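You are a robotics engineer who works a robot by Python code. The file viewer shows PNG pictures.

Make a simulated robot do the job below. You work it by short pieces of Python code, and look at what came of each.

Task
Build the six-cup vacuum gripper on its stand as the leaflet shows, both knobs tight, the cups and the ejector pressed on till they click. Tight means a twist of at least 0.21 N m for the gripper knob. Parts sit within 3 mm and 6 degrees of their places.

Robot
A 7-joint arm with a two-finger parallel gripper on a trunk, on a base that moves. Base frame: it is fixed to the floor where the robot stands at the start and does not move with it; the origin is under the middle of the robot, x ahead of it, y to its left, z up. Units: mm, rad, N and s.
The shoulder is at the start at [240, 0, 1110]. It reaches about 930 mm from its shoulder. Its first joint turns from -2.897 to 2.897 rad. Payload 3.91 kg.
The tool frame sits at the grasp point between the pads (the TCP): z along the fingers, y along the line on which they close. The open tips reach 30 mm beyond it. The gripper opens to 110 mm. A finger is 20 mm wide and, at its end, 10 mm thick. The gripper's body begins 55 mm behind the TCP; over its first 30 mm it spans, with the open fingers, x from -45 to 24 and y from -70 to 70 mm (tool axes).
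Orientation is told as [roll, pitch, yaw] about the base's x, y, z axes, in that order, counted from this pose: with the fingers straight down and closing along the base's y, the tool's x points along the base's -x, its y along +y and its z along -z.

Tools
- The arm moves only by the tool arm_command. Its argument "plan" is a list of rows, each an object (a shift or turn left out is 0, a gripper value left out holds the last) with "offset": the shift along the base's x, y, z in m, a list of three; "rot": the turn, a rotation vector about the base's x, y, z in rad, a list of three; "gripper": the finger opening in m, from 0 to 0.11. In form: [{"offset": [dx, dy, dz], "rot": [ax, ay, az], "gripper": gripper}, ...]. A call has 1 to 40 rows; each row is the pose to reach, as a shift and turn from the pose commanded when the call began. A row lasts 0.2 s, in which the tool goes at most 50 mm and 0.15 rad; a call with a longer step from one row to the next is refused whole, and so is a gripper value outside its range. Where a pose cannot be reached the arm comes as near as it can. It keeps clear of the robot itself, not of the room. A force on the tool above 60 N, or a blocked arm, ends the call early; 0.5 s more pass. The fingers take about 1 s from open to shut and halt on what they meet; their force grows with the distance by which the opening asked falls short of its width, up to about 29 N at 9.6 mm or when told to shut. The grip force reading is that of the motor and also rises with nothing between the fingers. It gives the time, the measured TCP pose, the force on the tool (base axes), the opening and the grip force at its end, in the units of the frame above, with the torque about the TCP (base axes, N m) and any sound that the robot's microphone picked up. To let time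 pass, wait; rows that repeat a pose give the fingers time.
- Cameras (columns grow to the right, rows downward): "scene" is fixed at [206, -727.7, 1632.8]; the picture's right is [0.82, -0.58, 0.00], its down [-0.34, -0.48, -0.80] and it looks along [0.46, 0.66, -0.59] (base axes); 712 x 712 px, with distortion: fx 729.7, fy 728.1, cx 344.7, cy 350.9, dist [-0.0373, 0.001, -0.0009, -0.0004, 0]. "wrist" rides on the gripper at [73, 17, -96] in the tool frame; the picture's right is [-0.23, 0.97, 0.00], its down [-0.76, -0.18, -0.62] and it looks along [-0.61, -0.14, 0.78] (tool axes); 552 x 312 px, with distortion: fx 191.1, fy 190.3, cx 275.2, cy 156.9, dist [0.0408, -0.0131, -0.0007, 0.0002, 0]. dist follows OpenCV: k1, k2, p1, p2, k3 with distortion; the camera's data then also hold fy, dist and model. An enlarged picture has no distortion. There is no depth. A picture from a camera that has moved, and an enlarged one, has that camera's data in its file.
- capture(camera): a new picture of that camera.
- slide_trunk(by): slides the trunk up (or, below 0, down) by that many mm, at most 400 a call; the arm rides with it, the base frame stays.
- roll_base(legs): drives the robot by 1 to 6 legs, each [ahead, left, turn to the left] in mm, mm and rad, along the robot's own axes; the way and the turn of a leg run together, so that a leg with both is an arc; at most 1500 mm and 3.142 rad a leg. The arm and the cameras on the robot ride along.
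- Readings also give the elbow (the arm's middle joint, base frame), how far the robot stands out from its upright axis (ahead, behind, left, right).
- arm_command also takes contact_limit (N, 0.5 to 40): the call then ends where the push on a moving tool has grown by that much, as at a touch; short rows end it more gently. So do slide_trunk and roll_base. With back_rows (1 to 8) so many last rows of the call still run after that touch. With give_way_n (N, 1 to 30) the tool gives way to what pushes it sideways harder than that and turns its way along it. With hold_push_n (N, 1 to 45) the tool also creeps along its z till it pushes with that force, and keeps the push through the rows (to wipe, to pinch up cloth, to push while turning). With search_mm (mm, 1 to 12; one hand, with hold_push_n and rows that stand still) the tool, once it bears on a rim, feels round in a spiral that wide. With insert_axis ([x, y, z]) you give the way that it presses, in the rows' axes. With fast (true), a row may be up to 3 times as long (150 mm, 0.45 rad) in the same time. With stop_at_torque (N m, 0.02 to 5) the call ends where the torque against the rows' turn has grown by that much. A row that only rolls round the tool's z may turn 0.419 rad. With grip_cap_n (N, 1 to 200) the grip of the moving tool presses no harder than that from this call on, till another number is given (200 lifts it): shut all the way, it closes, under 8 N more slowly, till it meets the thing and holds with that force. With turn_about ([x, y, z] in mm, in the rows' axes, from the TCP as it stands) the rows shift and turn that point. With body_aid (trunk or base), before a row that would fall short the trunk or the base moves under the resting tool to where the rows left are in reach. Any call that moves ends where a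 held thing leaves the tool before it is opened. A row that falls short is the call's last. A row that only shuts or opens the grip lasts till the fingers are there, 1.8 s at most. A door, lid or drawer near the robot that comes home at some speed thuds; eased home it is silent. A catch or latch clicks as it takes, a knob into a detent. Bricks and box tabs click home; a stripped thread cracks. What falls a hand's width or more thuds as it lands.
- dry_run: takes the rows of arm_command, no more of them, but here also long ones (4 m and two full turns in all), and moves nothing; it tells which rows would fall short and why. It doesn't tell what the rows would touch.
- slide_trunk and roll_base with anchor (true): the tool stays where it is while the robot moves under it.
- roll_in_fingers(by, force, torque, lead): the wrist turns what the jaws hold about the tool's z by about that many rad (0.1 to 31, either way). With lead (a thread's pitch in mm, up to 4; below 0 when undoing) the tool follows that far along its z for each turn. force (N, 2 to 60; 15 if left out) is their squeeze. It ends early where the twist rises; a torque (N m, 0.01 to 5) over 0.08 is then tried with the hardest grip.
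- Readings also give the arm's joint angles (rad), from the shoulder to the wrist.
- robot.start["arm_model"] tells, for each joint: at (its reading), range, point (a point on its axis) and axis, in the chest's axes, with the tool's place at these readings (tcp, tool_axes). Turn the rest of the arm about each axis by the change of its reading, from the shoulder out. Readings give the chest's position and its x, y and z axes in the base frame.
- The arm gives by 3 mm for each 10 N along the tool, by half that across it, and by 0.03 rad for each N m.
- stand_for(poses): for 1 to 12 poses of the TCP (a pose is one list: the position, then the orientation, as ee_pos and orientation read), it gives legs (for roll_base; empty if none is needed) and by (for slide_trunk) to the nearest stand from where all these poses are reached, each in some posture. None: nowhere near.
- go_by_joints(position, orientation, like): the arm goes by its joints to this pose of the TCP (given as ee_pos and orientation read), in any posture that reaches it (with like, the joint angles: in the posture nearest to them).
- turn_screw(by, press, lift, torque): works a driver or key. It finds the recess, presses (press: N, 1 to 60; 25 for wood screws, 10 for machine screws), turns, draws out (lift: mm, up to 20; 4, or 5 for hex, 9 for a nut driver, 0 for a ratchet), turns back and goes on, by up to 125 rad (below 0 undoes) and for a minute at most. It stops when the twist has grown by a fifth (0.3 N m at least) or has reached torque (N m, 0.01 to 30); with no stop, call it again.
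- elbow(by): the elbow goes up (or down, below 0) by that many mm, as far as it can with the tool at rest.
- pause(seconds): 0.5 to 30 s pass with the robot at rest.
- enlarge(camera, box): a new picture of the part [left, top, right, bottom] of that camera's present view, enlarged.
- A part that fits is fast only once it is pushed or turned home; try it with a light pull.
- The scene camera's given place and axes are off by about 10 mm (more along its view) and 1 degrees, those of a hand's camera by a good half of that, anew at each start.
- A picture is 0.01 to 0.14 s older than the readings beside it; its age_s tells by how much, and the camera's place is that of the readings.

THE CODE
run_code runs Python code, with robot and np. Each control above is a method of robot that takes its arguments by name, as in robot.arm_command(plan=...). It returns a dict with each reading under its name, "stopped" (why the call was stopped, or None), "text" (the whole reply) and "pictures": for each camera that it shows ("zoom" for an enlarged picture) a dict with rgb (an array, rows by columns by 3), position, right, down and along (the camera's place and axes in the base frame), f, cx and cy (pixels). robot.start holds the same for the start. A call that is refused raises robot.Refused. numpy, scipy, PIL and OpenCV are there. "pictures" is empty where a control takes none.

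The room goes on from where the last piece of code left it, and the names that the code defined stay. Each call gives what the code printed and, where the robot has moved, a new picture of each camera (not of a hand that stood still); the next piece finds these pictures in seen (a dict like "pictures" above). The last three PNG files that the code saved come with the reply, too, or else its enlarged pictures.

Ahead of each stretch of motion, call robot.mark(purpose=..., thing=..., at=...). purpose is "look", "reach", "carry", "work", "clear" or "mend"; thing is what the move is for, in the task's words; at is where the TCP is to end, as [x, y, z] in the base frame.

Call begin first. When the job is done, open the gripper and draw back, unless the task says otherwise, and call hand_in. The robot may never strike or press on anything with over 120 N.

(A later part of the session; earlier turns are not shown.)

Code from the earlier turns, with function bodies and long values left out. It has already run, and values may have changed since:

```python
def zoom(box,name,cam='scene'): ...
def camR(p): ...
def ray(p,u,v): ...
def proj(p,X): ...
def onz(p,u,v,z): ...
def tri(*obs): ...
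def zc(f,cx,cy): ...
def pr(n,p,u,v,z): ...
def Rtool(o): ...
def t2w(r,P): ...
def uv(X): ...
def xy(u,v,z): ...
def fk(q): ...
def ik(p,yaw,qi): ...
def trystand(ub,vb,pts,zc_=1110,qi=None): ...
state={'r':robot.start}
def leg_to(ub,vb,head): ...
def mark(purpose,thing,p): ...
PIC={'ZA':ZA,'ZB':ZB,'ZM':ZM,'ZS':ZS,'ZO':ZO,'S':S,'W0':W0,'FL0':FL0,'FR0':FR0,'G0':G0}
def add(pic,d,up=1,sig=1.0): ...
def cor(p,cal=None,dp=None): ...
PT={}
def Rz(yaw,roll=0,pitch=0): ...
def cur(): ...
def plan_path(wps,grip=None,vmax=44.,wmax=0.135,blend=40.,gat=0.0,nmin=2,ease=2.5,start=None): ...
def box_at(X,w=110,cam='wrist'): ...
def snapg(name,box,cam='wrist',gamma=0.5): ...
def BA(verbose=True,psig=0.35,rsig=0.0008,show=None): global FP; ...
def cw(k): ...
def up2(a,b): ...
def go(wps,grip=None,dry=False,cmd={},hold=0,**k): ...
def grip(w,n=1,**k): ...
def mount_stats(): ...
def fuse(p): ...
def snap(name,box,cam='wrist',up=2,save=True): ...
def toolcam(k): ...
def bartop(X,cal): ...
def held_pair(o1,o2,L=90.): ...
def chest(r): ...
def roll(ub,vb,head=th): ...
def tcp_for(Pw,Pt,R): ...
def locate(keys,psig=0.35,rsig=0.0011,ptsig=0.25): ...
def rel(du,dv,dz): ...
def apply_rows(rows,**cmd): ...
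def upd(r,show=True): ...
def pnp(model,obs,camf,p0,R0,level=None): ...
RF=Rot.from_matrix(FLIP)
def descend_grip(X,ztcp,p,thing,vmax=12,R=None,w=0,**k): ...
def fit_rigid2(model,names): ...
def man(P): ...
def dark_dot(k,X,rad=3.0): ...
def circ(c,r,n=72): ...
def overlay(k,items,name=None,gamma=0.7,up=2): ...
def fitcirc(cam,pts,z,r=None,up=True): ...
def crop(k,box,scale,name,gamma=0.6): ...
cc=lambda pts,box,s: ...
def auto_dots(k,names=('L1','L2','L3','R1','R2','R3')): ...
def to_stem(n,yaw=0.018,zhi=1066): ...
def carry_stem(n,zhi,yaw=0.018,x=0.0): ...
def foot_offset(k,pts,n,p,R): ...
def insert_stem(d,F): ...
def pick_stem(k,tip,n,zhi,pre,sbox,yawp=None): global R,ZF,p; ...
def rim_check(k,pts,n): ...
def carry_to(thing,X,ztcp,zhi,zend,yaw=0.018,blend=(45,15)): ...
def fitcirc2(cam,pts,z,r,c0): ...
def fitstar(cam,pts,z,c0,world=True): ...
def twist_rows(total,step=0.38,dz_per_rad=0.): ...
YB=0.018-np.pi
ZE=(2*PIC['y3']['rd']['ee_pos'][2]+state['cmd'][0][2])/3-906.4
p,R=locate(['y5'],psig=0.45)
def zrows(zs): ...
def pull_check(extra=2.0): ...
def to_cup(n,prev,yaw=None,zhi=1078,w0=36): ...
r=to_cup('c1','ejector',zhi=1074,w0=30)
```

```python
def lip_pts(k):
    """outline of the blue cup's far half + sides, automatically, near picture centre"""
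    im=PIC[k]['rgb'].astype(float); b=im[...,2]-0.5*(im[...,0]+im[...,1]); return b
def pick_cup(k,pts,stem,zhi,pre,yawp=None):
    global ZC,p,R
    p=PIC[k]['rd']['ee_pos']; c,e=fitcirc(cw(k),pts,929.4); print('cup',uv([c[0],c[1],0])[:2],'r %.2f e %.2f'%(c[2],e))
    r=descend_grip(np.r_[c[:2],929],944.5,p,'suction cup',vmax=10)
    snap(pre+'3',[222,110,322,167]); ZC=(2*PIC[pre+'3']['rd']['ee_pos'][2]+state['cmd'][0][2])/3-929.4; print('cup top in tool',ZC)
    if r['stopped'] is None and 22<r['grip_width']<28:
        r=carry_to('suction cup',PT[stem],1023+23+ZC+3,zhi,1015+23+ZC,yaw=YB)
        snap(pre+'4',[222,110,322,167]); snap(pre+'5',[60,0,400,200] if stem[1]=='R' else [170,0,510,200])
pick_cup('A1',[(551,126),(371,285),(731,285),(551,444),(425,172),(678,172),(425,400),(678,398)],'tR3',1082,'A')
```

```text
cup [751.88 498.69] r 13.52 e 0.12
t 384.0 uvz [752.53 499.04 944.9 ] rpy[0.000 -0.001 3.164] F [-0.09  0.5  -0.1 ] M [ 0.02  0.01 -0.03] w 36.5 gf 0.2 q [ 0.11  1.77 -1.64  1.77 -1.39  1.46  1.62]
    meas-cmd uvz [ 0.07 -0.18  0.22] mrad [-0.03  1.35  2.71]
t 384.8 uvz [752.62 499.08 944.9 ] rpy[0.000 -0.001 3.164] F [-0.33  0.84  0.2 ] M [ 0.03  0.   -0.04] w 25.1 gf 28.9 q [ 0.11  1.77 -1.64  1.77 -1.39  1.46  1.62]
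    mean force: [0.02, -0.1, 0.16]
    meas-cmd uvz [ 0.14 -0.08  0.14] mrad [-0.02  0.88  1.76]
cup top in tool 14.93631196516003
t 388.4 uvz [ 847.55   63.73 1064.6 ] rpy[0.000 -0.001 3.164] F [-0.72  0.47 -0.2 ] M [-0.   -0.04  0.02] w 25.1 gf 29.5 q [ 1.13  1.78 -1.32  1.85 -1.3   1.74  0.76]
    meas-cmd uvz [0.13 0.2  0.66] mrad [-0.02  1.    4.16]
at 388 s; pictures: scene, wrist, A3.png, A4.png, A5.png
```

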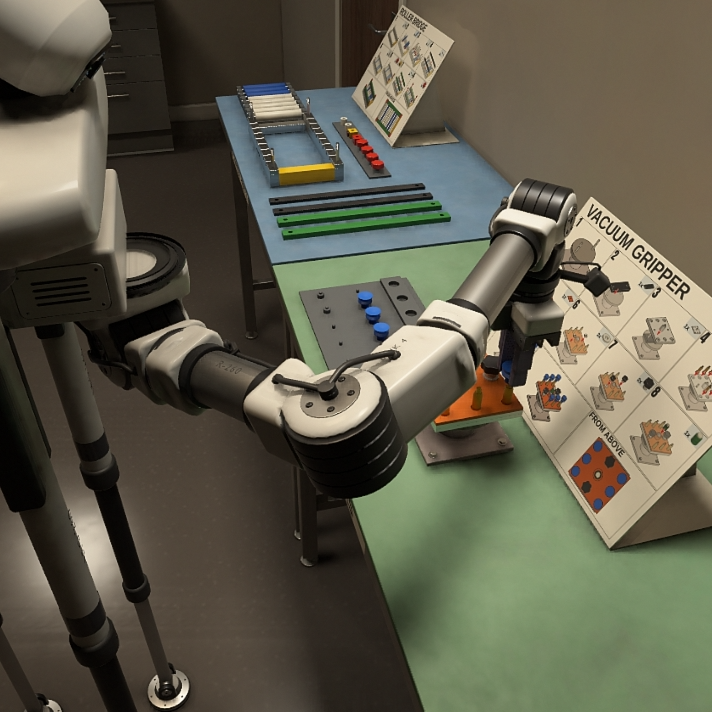

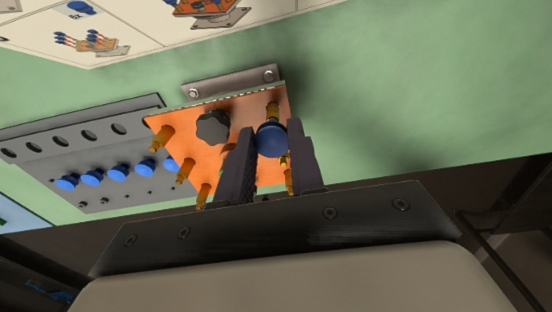

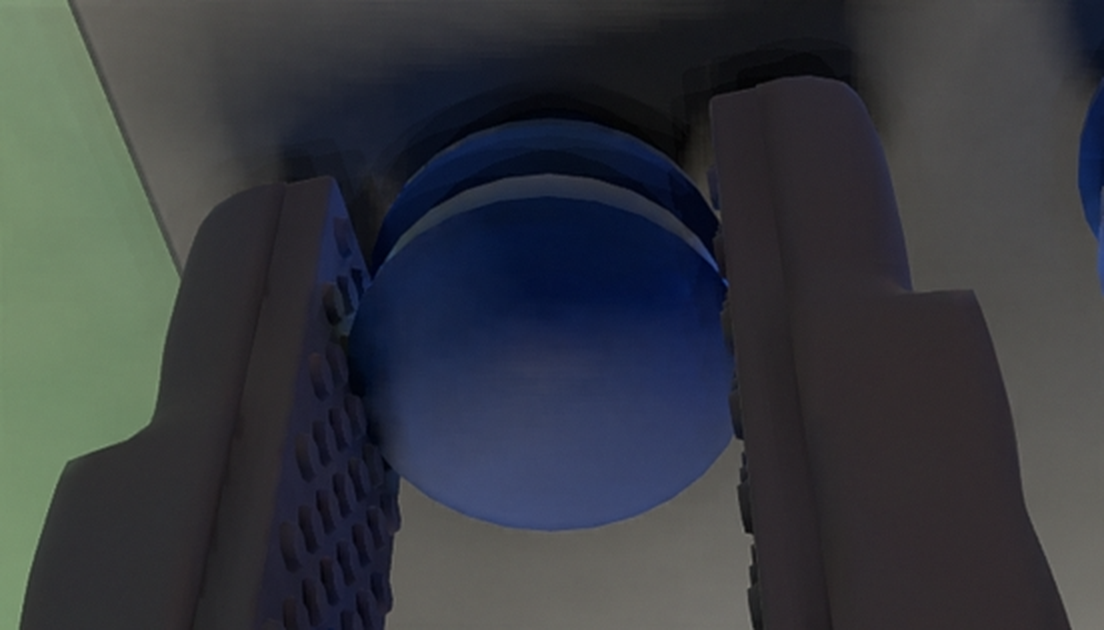

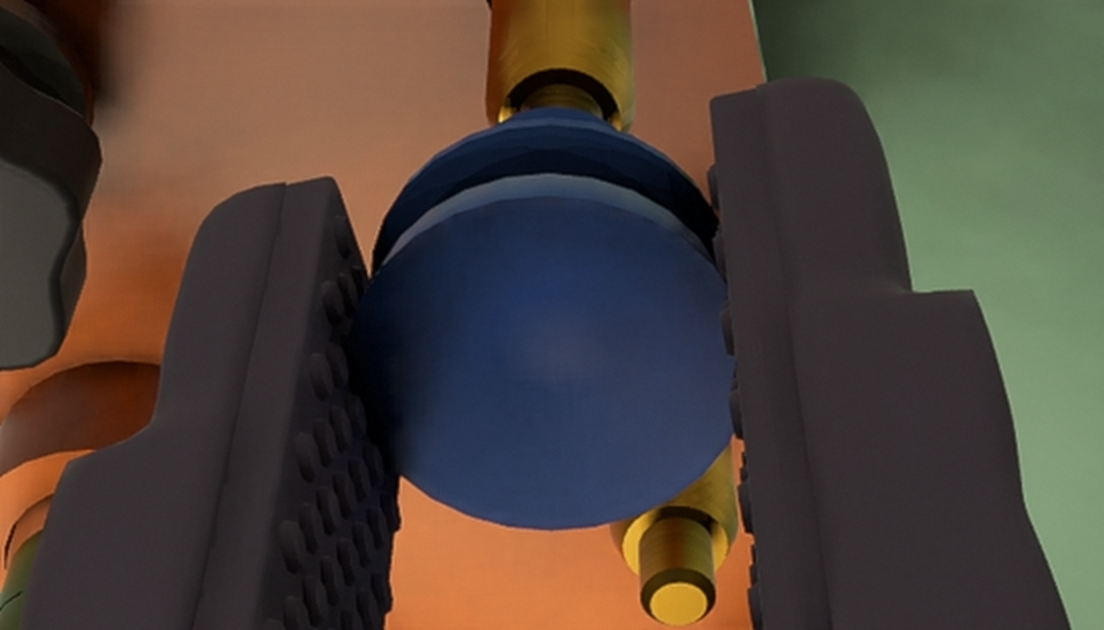

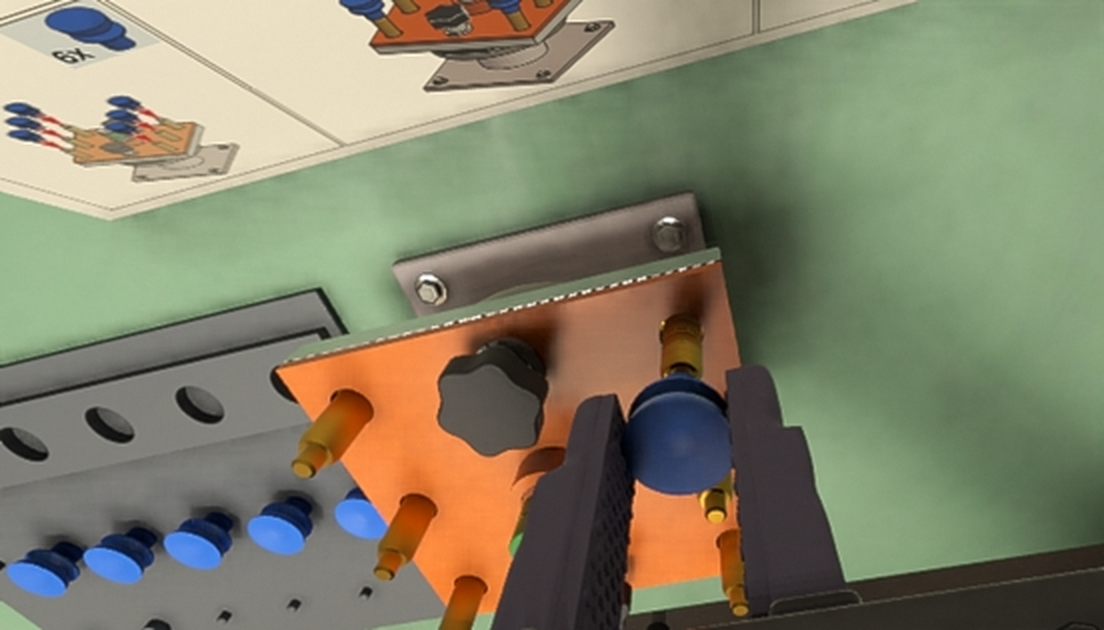

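```python
add('A5',dict(tL3=(302,471),tL2=(384,574),tR1=(739,610),boltBR=(669,236),boltBL=(426,292)),2); add('A4',dict(tR2=(679,604)),2,2)
p,R=locate(['A4','A5'],psig=0.45); Rt=R*RF
lp=[(549,196),(552,529),(349,365),(420,237),(680,237),(420,490),(690,483)]
print('lip',fitcirc(toolcam('A4'),lp,ZC))
print('neck',fitcirc2(toolcam('A4'),[(555,106),(520,114),(590,112)],ZC+23,6.5,(0,0)),'bellows',fitcirc(toolcam('A4'),[(548,117),(440,155),(660,153),(380,235),(712,215)],ZC+11))
print('shoulder',uv([*fitcirc2(cw('A4'),[(557,68),(520,80),(595,80),(500,110),(620,115)],1015,5,PT['tR3'])[0],0])[:2]-uv(PT['tR3'])[:2])
lc=fitcirc(toolcam('A4'),lp,ZC)[0]
E=p+Rt.apply([lc[0],lc[1],ZC+23]); d=uv(PT['tR3'])-uv(E); print('need',d)
```

```text
located [ 847.24   63.87 1063.38] mrad [   0.12   -0.25 3163.31] d [ 0.54 -0.4  -0.73] cost 4.0
lip (array([-0.22, -0.02, 13.42]), np.float64(0.0817662473651275))
neck (array([0.8, 0.6]), np.float64(0.026148326699517277)) bellows (array([ 0.6,  0.1, 12.2]), np.float64(0.1700771008783999))
shoulder [-0.14 -0.08]
need [ 0.4  -0.35 -2.57]
at 388 s; pictures: none, as the robot has not moved
```

```python
def seat_cup(d,pre,press=10.5,lim=18):
    mark('work','suction cup',rel(d[0],d[1],d[2]-8))
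    rows=[(d[0],d[1],0)]+[(d[0],d[1],z) for z in np.linspace(-1.5,d[2]-10.5,7)]
    r=apply_rows([{'offset':list(map(float,xy(*x)/1000))} for x in rows],contact_limit=4)
    snap(pre+'6',[222,110,322,167]); zb=PIC[pre+'6']['rd']['ee_pos'][2]-ZC-23; print('cup bottom',zb)
    if zb>1019 or 'snap' in r['text']: return r
    r=apply_rows(zrows(np.arange(-1.5,-press-.1,-1.5)),contact_limit=lim)
    snap(pre+'7',[222,110,322,167]); print('cup bottom',PIC[pre+'7']['rd']['ee_pos'][2]-ZC-23)
    return r
r=seat_cup(d,'A')
snap('A8',[465,345,555,435],'scene')
```

```text
t 390.7 uvz [ 848.04   62.74 1055.4 ] rpy[0.000 0.001 3.164] F [ 0.21  0.3  -0.2 ] M [-0.01 -0.01 -0.01] w 25.1 gf 29.0 q [ 1.13  1.76 -1.34  1.86 -1.32  1.73  0.76]
    heard: snap | stopped in row 8: the force on the tool changed by as much as was asked; the commanded pose now lies on the row's line, as far along as the tool got
    cmd on line; meas-cmd [ 0.18 -0.5   0.  ]
cup bottom 1016.8822340279385
at 391 s; pictures: scene, wrist, A6.png, A8.png
```

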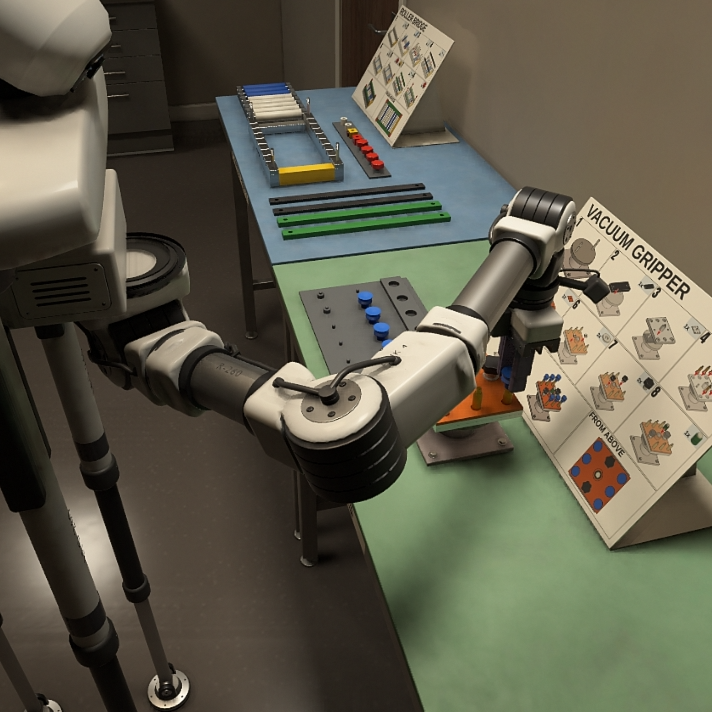

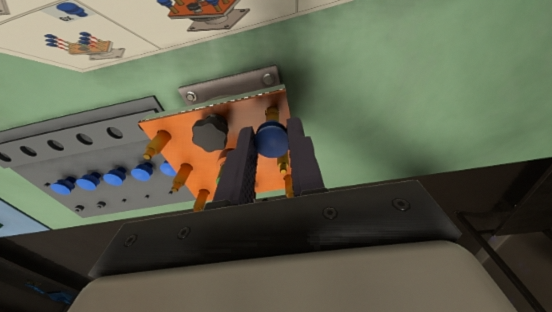

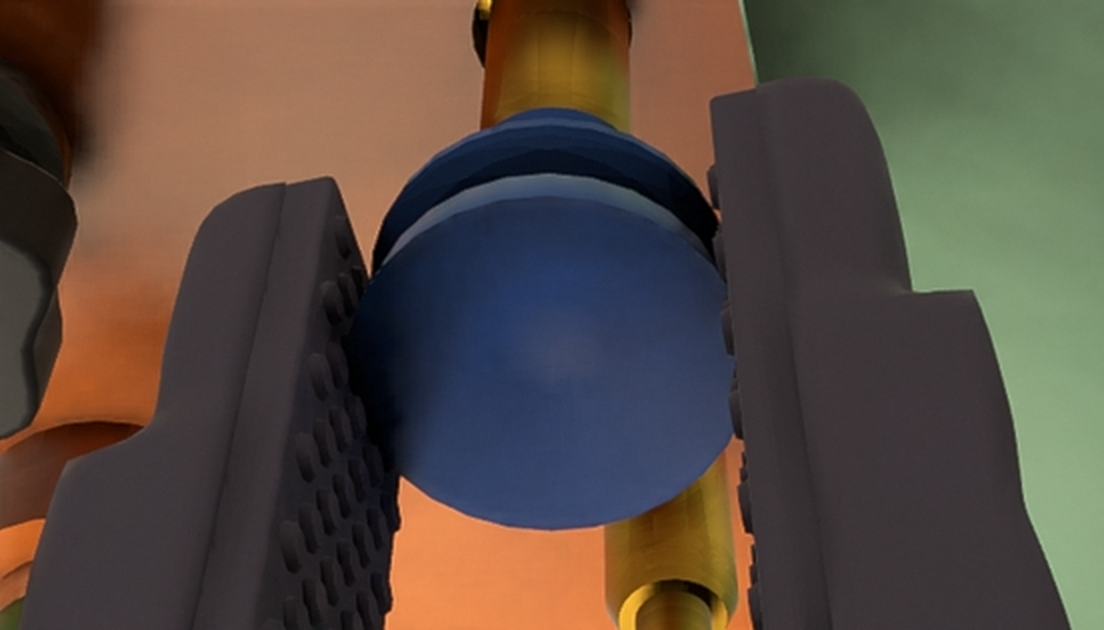

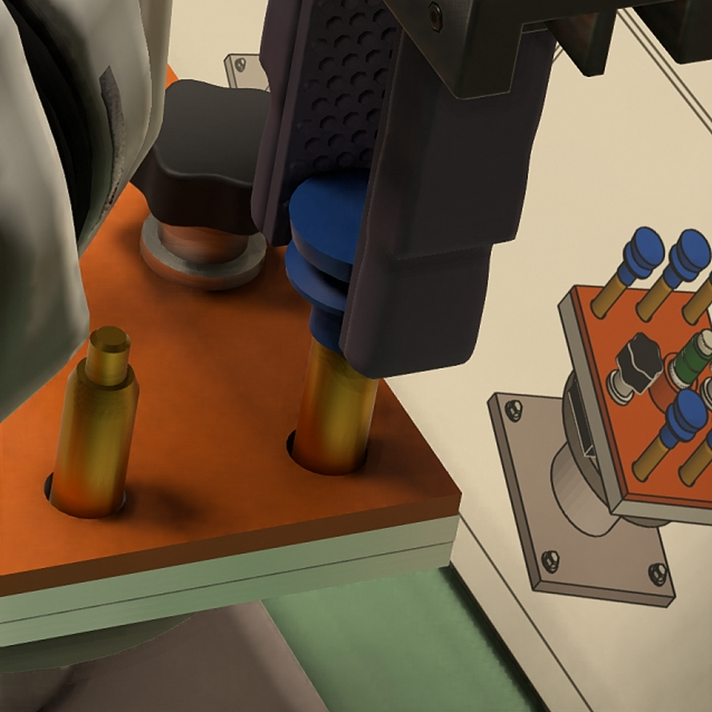

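```python
def light_pull(lim=2.5):
    z0=state['r']['ee_pos'][2]
    r=apply_rows(zrows([0.6,1.2,1.8,2.4,3.0,3.6,4.2,4.8]),contact_limit=lim); print('rose',r['ee_pos'][2]-z0); return r
r=light_pull()
snap('A9',[465,345,555,435],'scene')
```

```text
t 392.2 uvz [ 848.13   62.77 1055.7 ] rpy[0.000 -0.001 3.164] F [ 0.99  0.49 -0.8 ] M [ 0.07  0.05 -0.02] w 25.1 gf 28.9 q [ 1.13  1.77 -1.34  1.86 -1.32  1.73  0.76]
    stopped in row 5: the force on the tool changed by as much as was asked; the commanded pose now lies on the row's line, as far along as the tool got
    cmd on line; meas-cmd [ 0.27 -0.47  0.  ]
rose 0.2999999999999545
at 392 s; pictures: scene, wrist, A9.png
```

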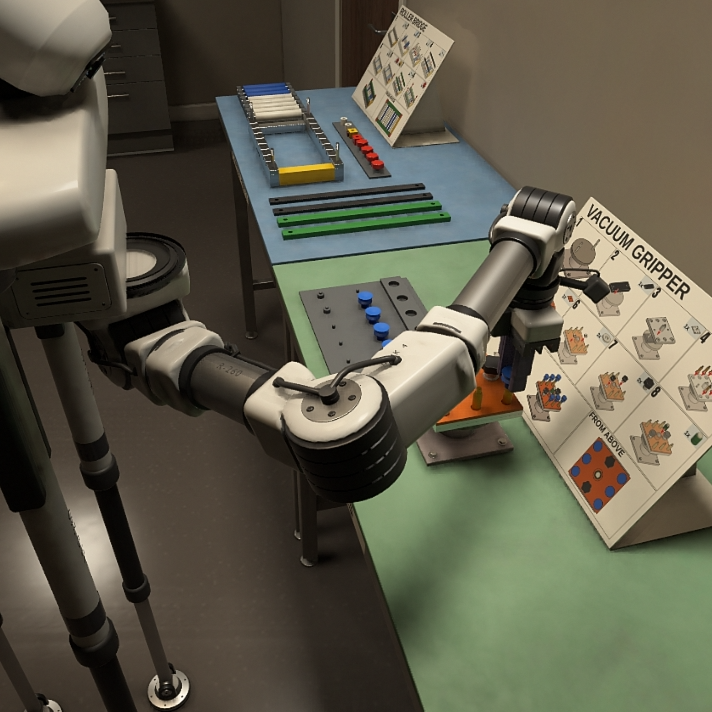

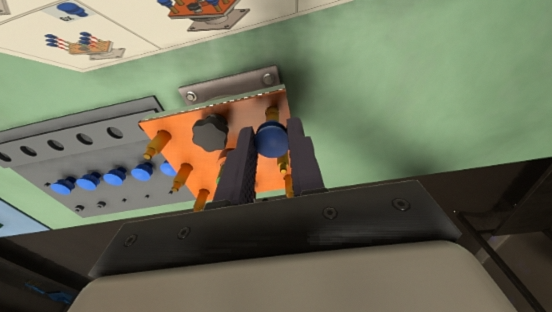

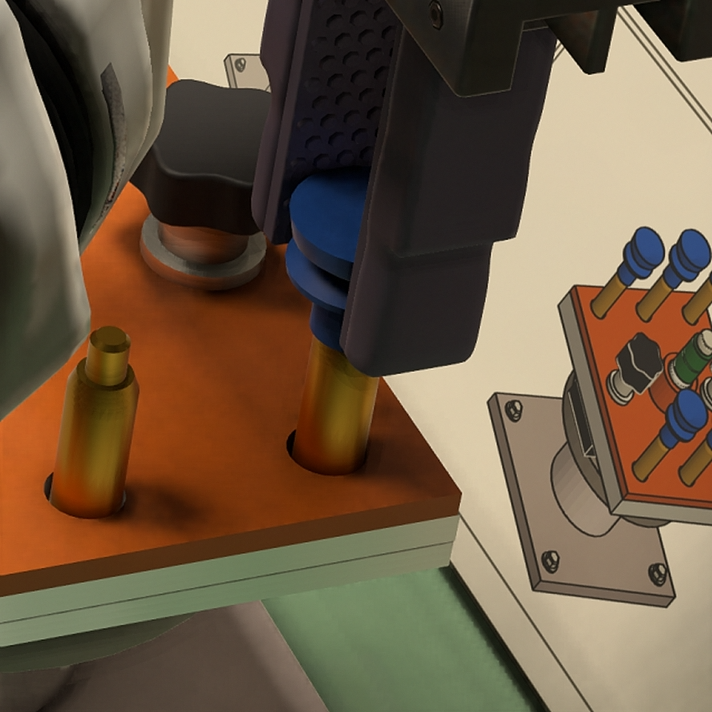

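```python
r=to_cup('c2','suction cup',zhi=1082,w0=37)
snap('B1',[222,100,322,157]); snap('B2',[455,335,555,435],'scene')
```

```text
t 393.1 uvz [ 848.13   62.77 1055.7 ] rpy[0.000 -0.001 3.164] F [-0.5   0.45 -0.5 ] M [0.01 0.   0.01] w 37.0 gf 0.0 q [ 1.13  1.77 -1.34  1.86 -1.32  1.73  0.76]
    mean force: [0.07, 0.3, 0.01]
    meas-cmd uvz [ 0.27 -0.47  0.  ] mrad [-0.01  0.65  2.71]
t 396.6 uvz [752.52 449.78 967.3 ] rpy[0.000 -0.001 3.164] F [-0.33  0.3  -0.5 ] M [0.01 0.   0.  ] w 37.0 gf 0.0 q [ 0.26  1.8  -1.58  1.89 -1.36  1.49  1.61]
    meas-cmd uvz [-0.54  0.49 -0.7 ] mrad [-0.02  1.    4.16]
elbow [ 739.66   89.39 1193.3 ]
at 397 s; pictures: scene, wrist, B1.png, B2.png
```

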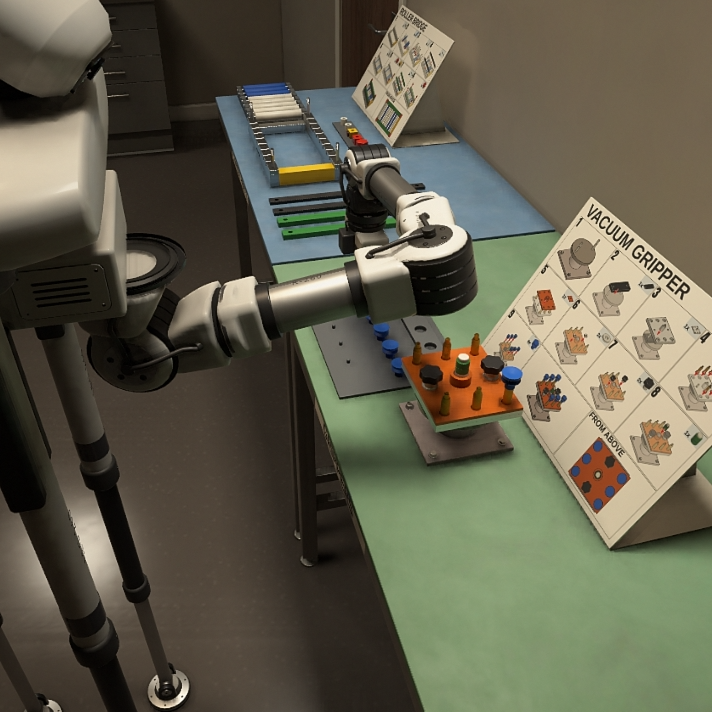

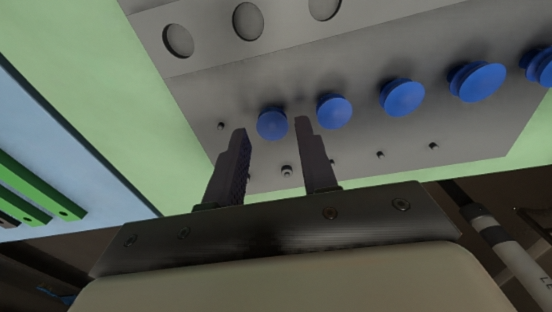

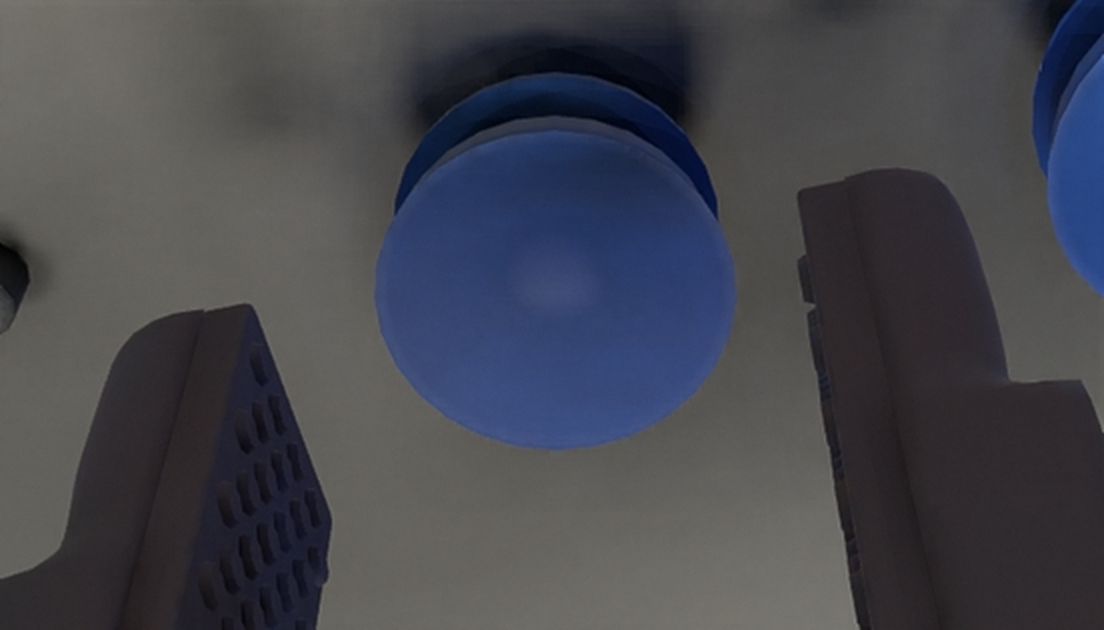

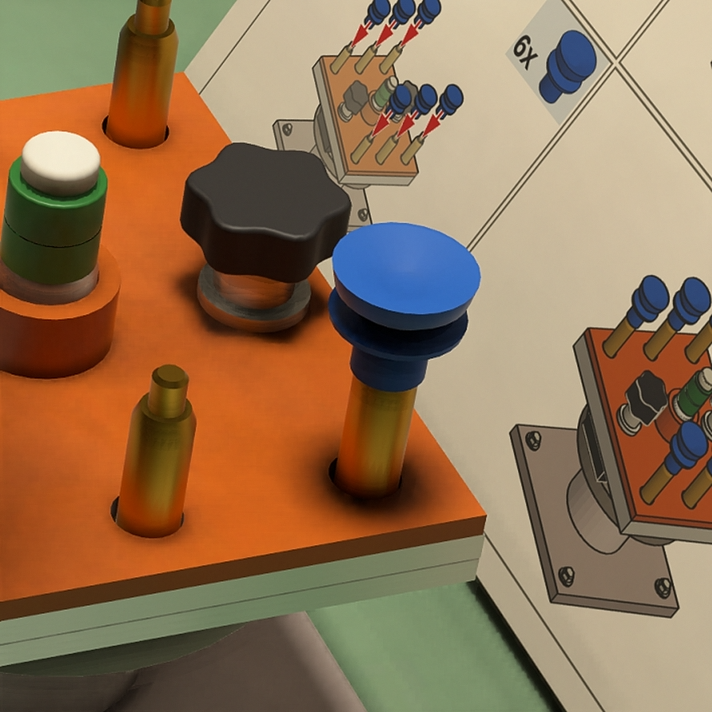

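```python
pick_cup('B1',[(556,130),(376,289),(736,289),(556,449),(430,176),(683,176),(430,404),(683,402)],'tR2',1082,'B')
```

```text
cup [753.34 449.57] r 13.47 e 0.08
t 398.0 uvz [753.15 449.27 946.  ] rpy[0.000 -0.001 3.164] F [-0.06 -0.67  0.  ] M [0.01 0.   0.03] w 37.0 gf 0.1 q [ 0.26  1.76 -1.62  1.9  -1.41  1.47  1.61]
    meas-cmd uvz [-0.51  0.25  0.66] mrad [-0.01  0.65  2.71]
t 398.7 uvz [753.06 449.23 946.  ] rpy[0.000 0.001 3.158] F [-0.66  0.6   0.6 ] M [-0.    0.03  0.  ] w 25.2 gf 29.1 q [ 0.26  1.76 -1.62  1.9  -1.41  1.47  1.62]
    mean force: [0.27, -0.27, 0.16]
    meas-cmd uvz [-0.42  0.13  0.43] mrad [ 0.03 -1.58 -4.24]
cup top in tool 15.664801114866009
t 402.0 uvz [ 803.72   61.34 1064.6 ] rpy[0.000 0.001 3.158] F [ 0.02 -0.32 -1.  ] M [-0.04  0.01  0.  ] w 25.2 gf 29.3 q [ 1.24  1.8  -1.3   2.   -1.25  1.71  0.8 ]
    meas-cmd uvz [ 0.58 -0.66 -0.06] mrad [ 0.02 -1.   -1.84]
at 402 s; pictures: scene, wrist, B3.png, B4.png, B5.png
```

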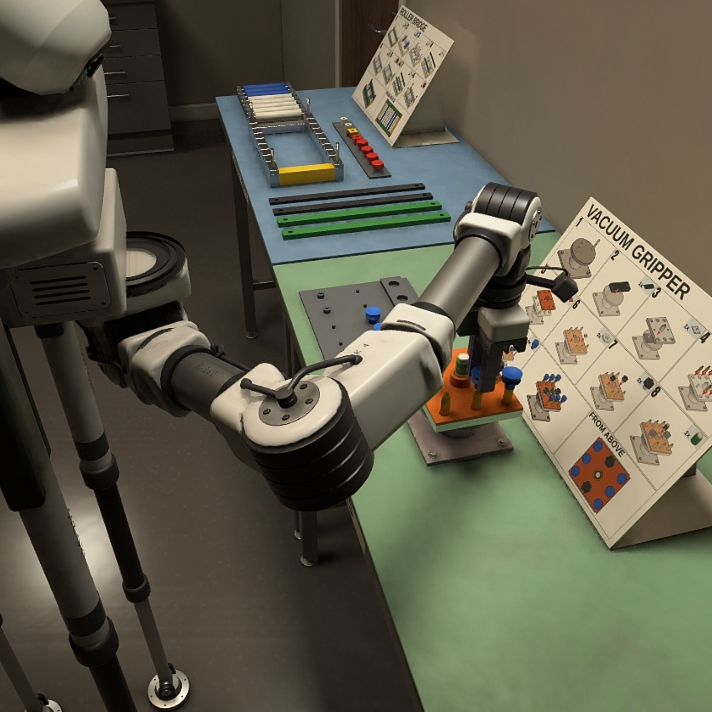

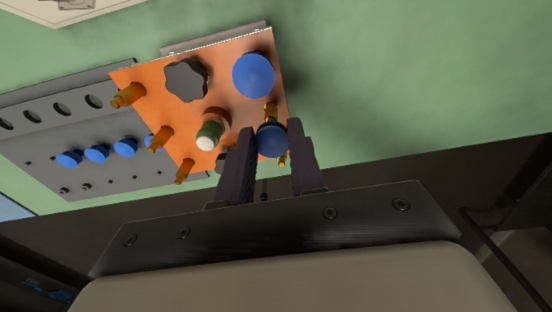

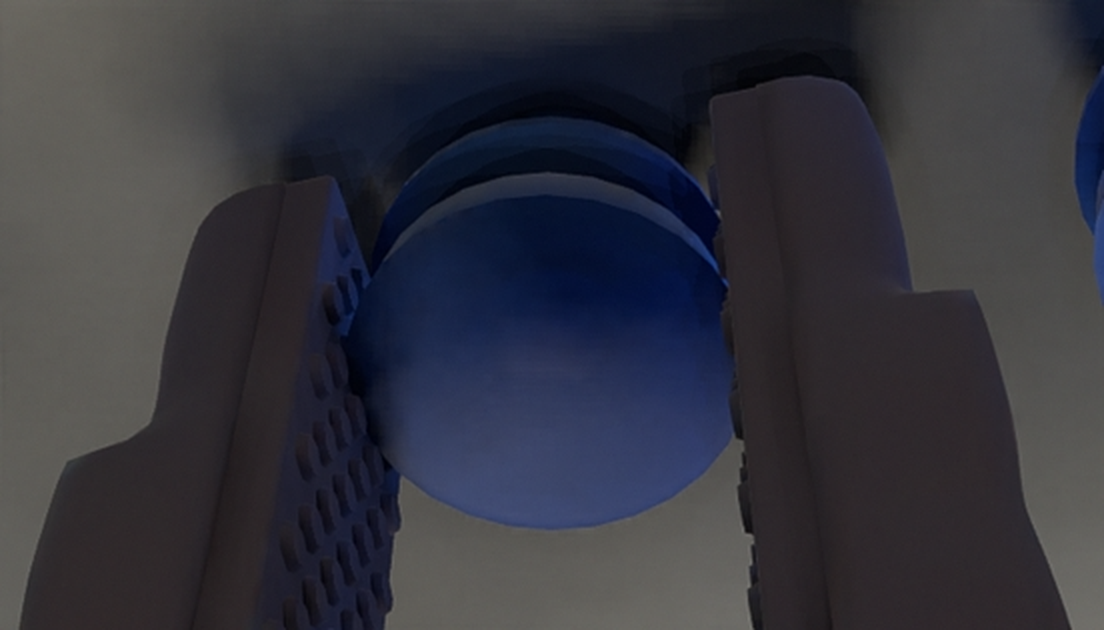

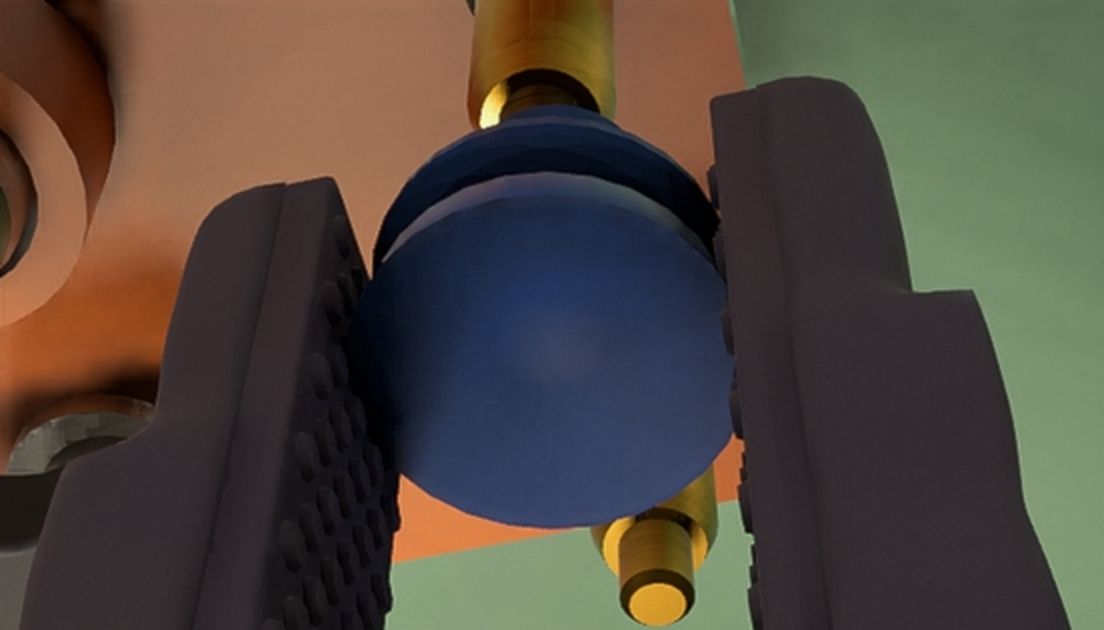

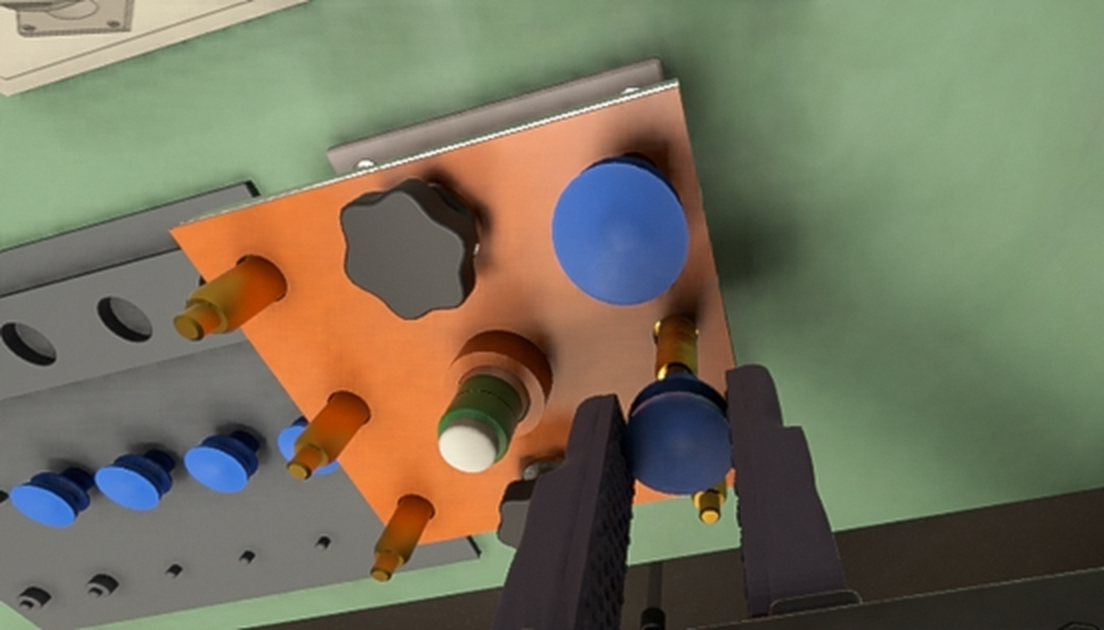

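```python
def cup_need(k,stem,lp,sh):
    Rt=R*RF; lc=fitcirc(toolcam(k),lp,ZC)[0]
    E=p+Rt.apply([lc[0],lc[1],ZC+23]); d=uv(PT[stem])-uv(E)
    s=uv([*fitcirc2(cw(k),sh,1015.2,5,PT[stem])[0],0])[:2]-uv(PT[stem])[:2]
    print('lip',lc,'need',d,'shoulder-map',s); assert np.linalg.norm(s)<1.3 and np.linalg.norm(d[:2])<3.5
    d[:2]+=0.5*s; return d
def seat_cup(d,pre):
    mark('work','suction cup',rel(d[0],d[1],d[2]-7))
    rows=[(d[0],d[1],0)]+[(d[0],d[1],z) for z in np.linspace(-1.5,d[2]-12,8)]
    r=apply_rows([{'offset':list(map(float,xy(*x)/1000))} for x in rows],contact_limit=6)
    snap(pre+'6',[222,110,322,167]); zb=PIC[pre+'6']['rd']['ee_pos'][2]-ZC-23; print('cup bottom',zb)
    if 'snap' in r['text']: r=light_pull()
    return r
add('B5',dict(tL3=(187,328),tL2=(297,471),tL1=(380,575),rk5=(124,319)),2); add('B4',dict(tR1=(657,604)),2,2)
p,R=locate(['B4','B5'],psig=0.45)
d=cup_need('B4','tR2',[(549,194),(552,527),(349,363),(420,235),(680,235),(420,488),(690,481)],[(540,69),(503,81),(578,81),(483,111),(603,113)])
r=seat_cup(d,'B')
```

```text
located [ 802.87   60.89 1064.23] mrad [   0.68    0.24 3157.58] d [-0.48  0.25 -0.27] cost 3.5
lip [-0.55 -0.1  13.49] need [ 0.81  1.04 -2.6 ] shoulder-map [-0.33 -0.19]
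t 404.4 uvz [ 804.41   63.43 1053.4 ] rpy[0.000 0.003 3.158] F [0.54 0.53 0.3 ] M [0.01 0.01 0.02] w 25.2 gf 29.0 q [ 1.24  1.79 -1.32  2.01 -1.26  1.69  0.81]
    heard: snap | stopped in row 9: the force on the tool changed by as much as was asked; the commanded pose now lies on the row's line, as far along as the tool got
    cmd on line; meas-cmd [0.42 0.72 0.  ]
cup bottom 1014.9206128207825
t 405.6 uvz [ 804.35   63.3  1053.6 ] rpy[0.000 0.001 3.158] F [-0.05  0.95 -0.4 ] M [ 0.01  0.03 -0.01] w 25.2 gf 28.6 q [ 1.24  1.79 -1.32  2.01 -1.26  1.69  0.81]
    stopped in row 4: the force on the tool changed by as much as was asked; the commanded pose now lies on the row's line, as far along as the tool got
    cmd on line; meas-cmd [0.37 0.59 0.  ]
rose 0.1999999999998181
at 406 s; pictures: scene, wrist, B6.png
```

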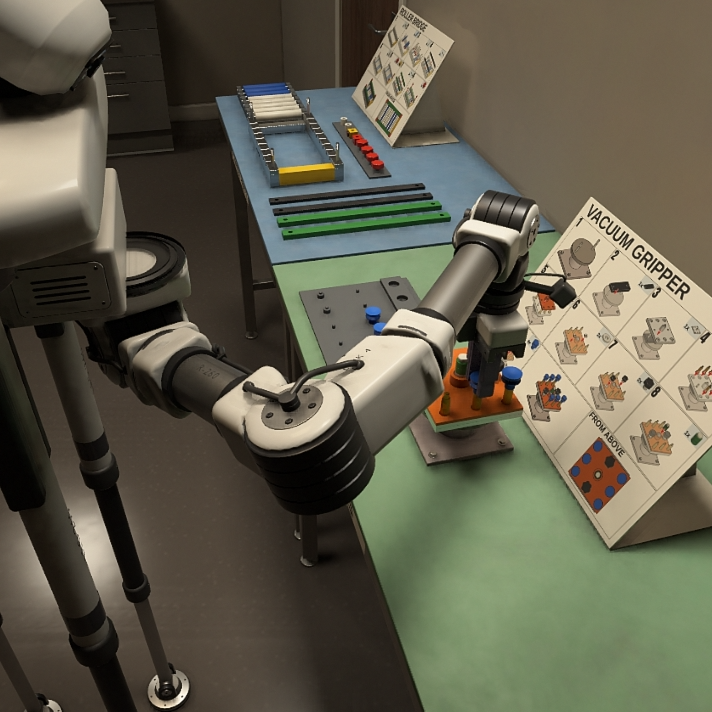

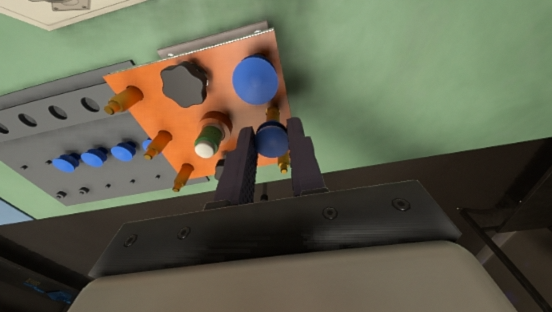

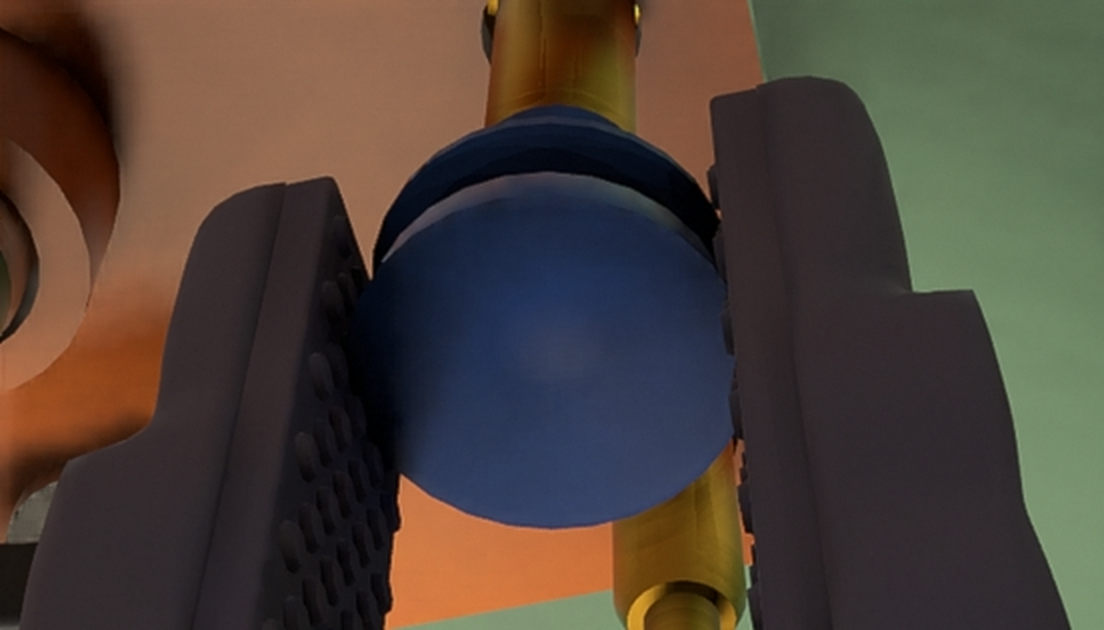

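```python
r=to_cup('c3','suction cup',zhi=1082,w0=37)
snap('C1',[222,100,322,157])
```

```text
t 406.4 uvz [ 804.35   63.3  1053.6 ] rpy[0.000 0.001 3.158] F [-0.63  0.51 -0.3 ] M [-0.01 -0.    0.01] w 37.2 gf 0.0 q [ 1.24  1.79 -1.32  2.01 -1.26  1.69  0.81]
    mean force: [-0.05, 0.05, -0.13]
    meas-cmd uvz [0.37 0.59 0.  ] mrad [ 0.01 -0.65 -1.19]
t 409.3 uvz [754.75 398.91 969.5 ] rpy[0.000 0.001 3.158] F [-0.01  0.85 -0.1 ] M [-0.01  0.01  0.04] w 37.2 gf 0.0 q [ 0.4   1.83 -1.59  2.   -1.33  1.45  1.57]
    meas-cmd uvz [ 0.71 -0.27  1.5 ] mrad [ 0.02 -1.   -1.84]
elbow [ 724.72   40.42 1209.9 ]
at 409 s; pictures: scene, wrist, C1.png
```

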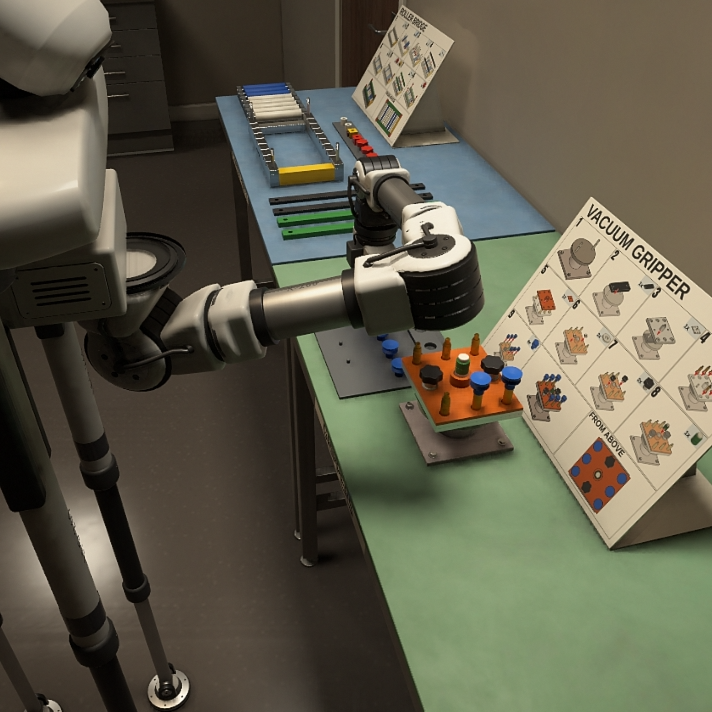

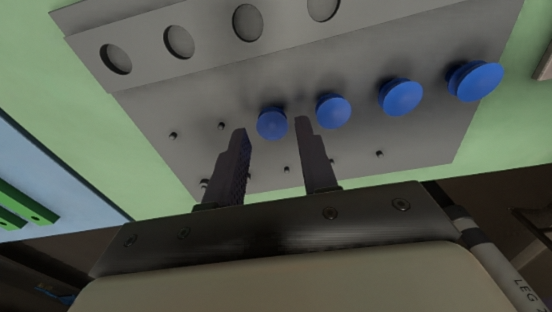

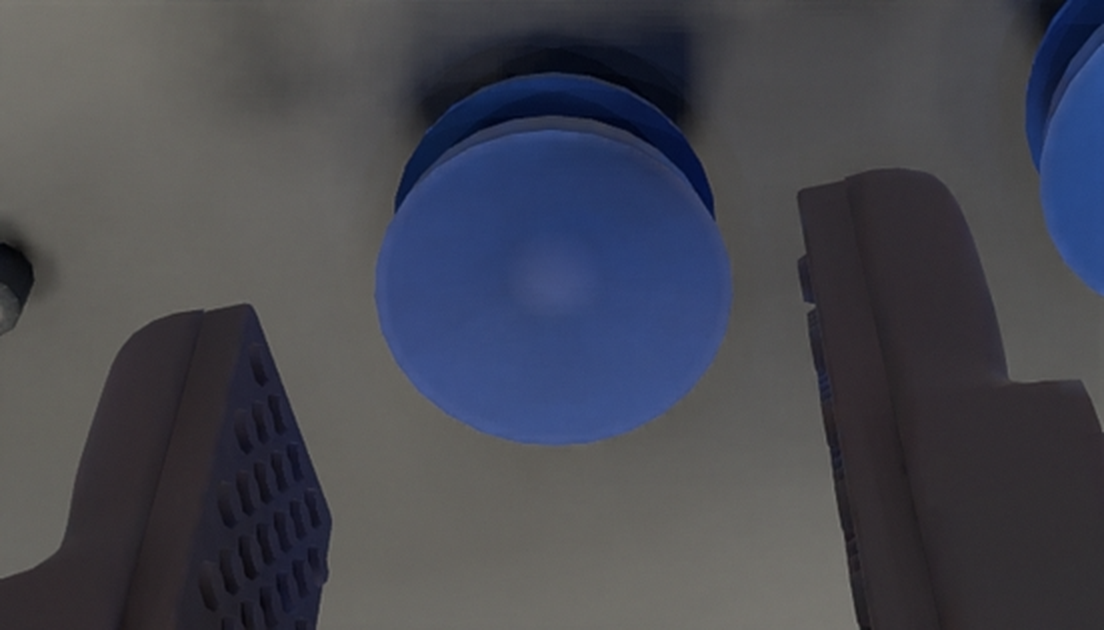

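```python
pick_cup('C1',[(555,129),(376,287),(732,287),(555,445),(430,175),(679,175),(430,401),(680,400)],'tR1',1082,'C')
```

```text
cup [754.12 398.91] r 13.47 e 0.10
t 410.8 uvz [754.69 398.25 945.8 ] rpy[0.000 0.001 3.158] F [-0.61  0.19  0.2 ] M [ 0.02 -0.03  0.07] w 37.2 gf 0.0 q [ 0.39  1.81 -1.63  2.   -1.38  1.42  1.58]
    meas-cmd uvz [ 0.26 -0.68  1.29] mrad [ 0.01 -0.65 -1.19]
t 411.3 uvz [754.65 398.34 945.7 ] rpy[0.000 0.001 3.158] F [-0.15 -0.7   0.5 ] M [0.02 0.02 0.02] w 25.2 gf 28.7 q [ 0.39  1.81 -1.63  2.   -1.38  1.42  1.58]
    mean force: [0.04, 0.25, 0.29]
    meas-cmd uvz [ 0.14 -0.35  0.74] mrad [ 0.01 -0.42 -0.78]
cup top in tool 15.362972532064532
t 414.5 uvz [ 759.13   61.45 1065.4 ] rpy[0.000 0.001 3.158] F [ 0.41  0.05 -0.4 ] M [ 0.   -0.01  0.  ] w 25.2 gf 28.9 q [ 1.33  1.77 -1.24  2.14 -1.22  1.73  0.86]
    meas-cmd uvz [0.45 0.19 1.04] mrad [ 0.02 -1.   -1.84]
at 415 s; pictures: scene, wrist, C3.png, C4.png, C5.png
```

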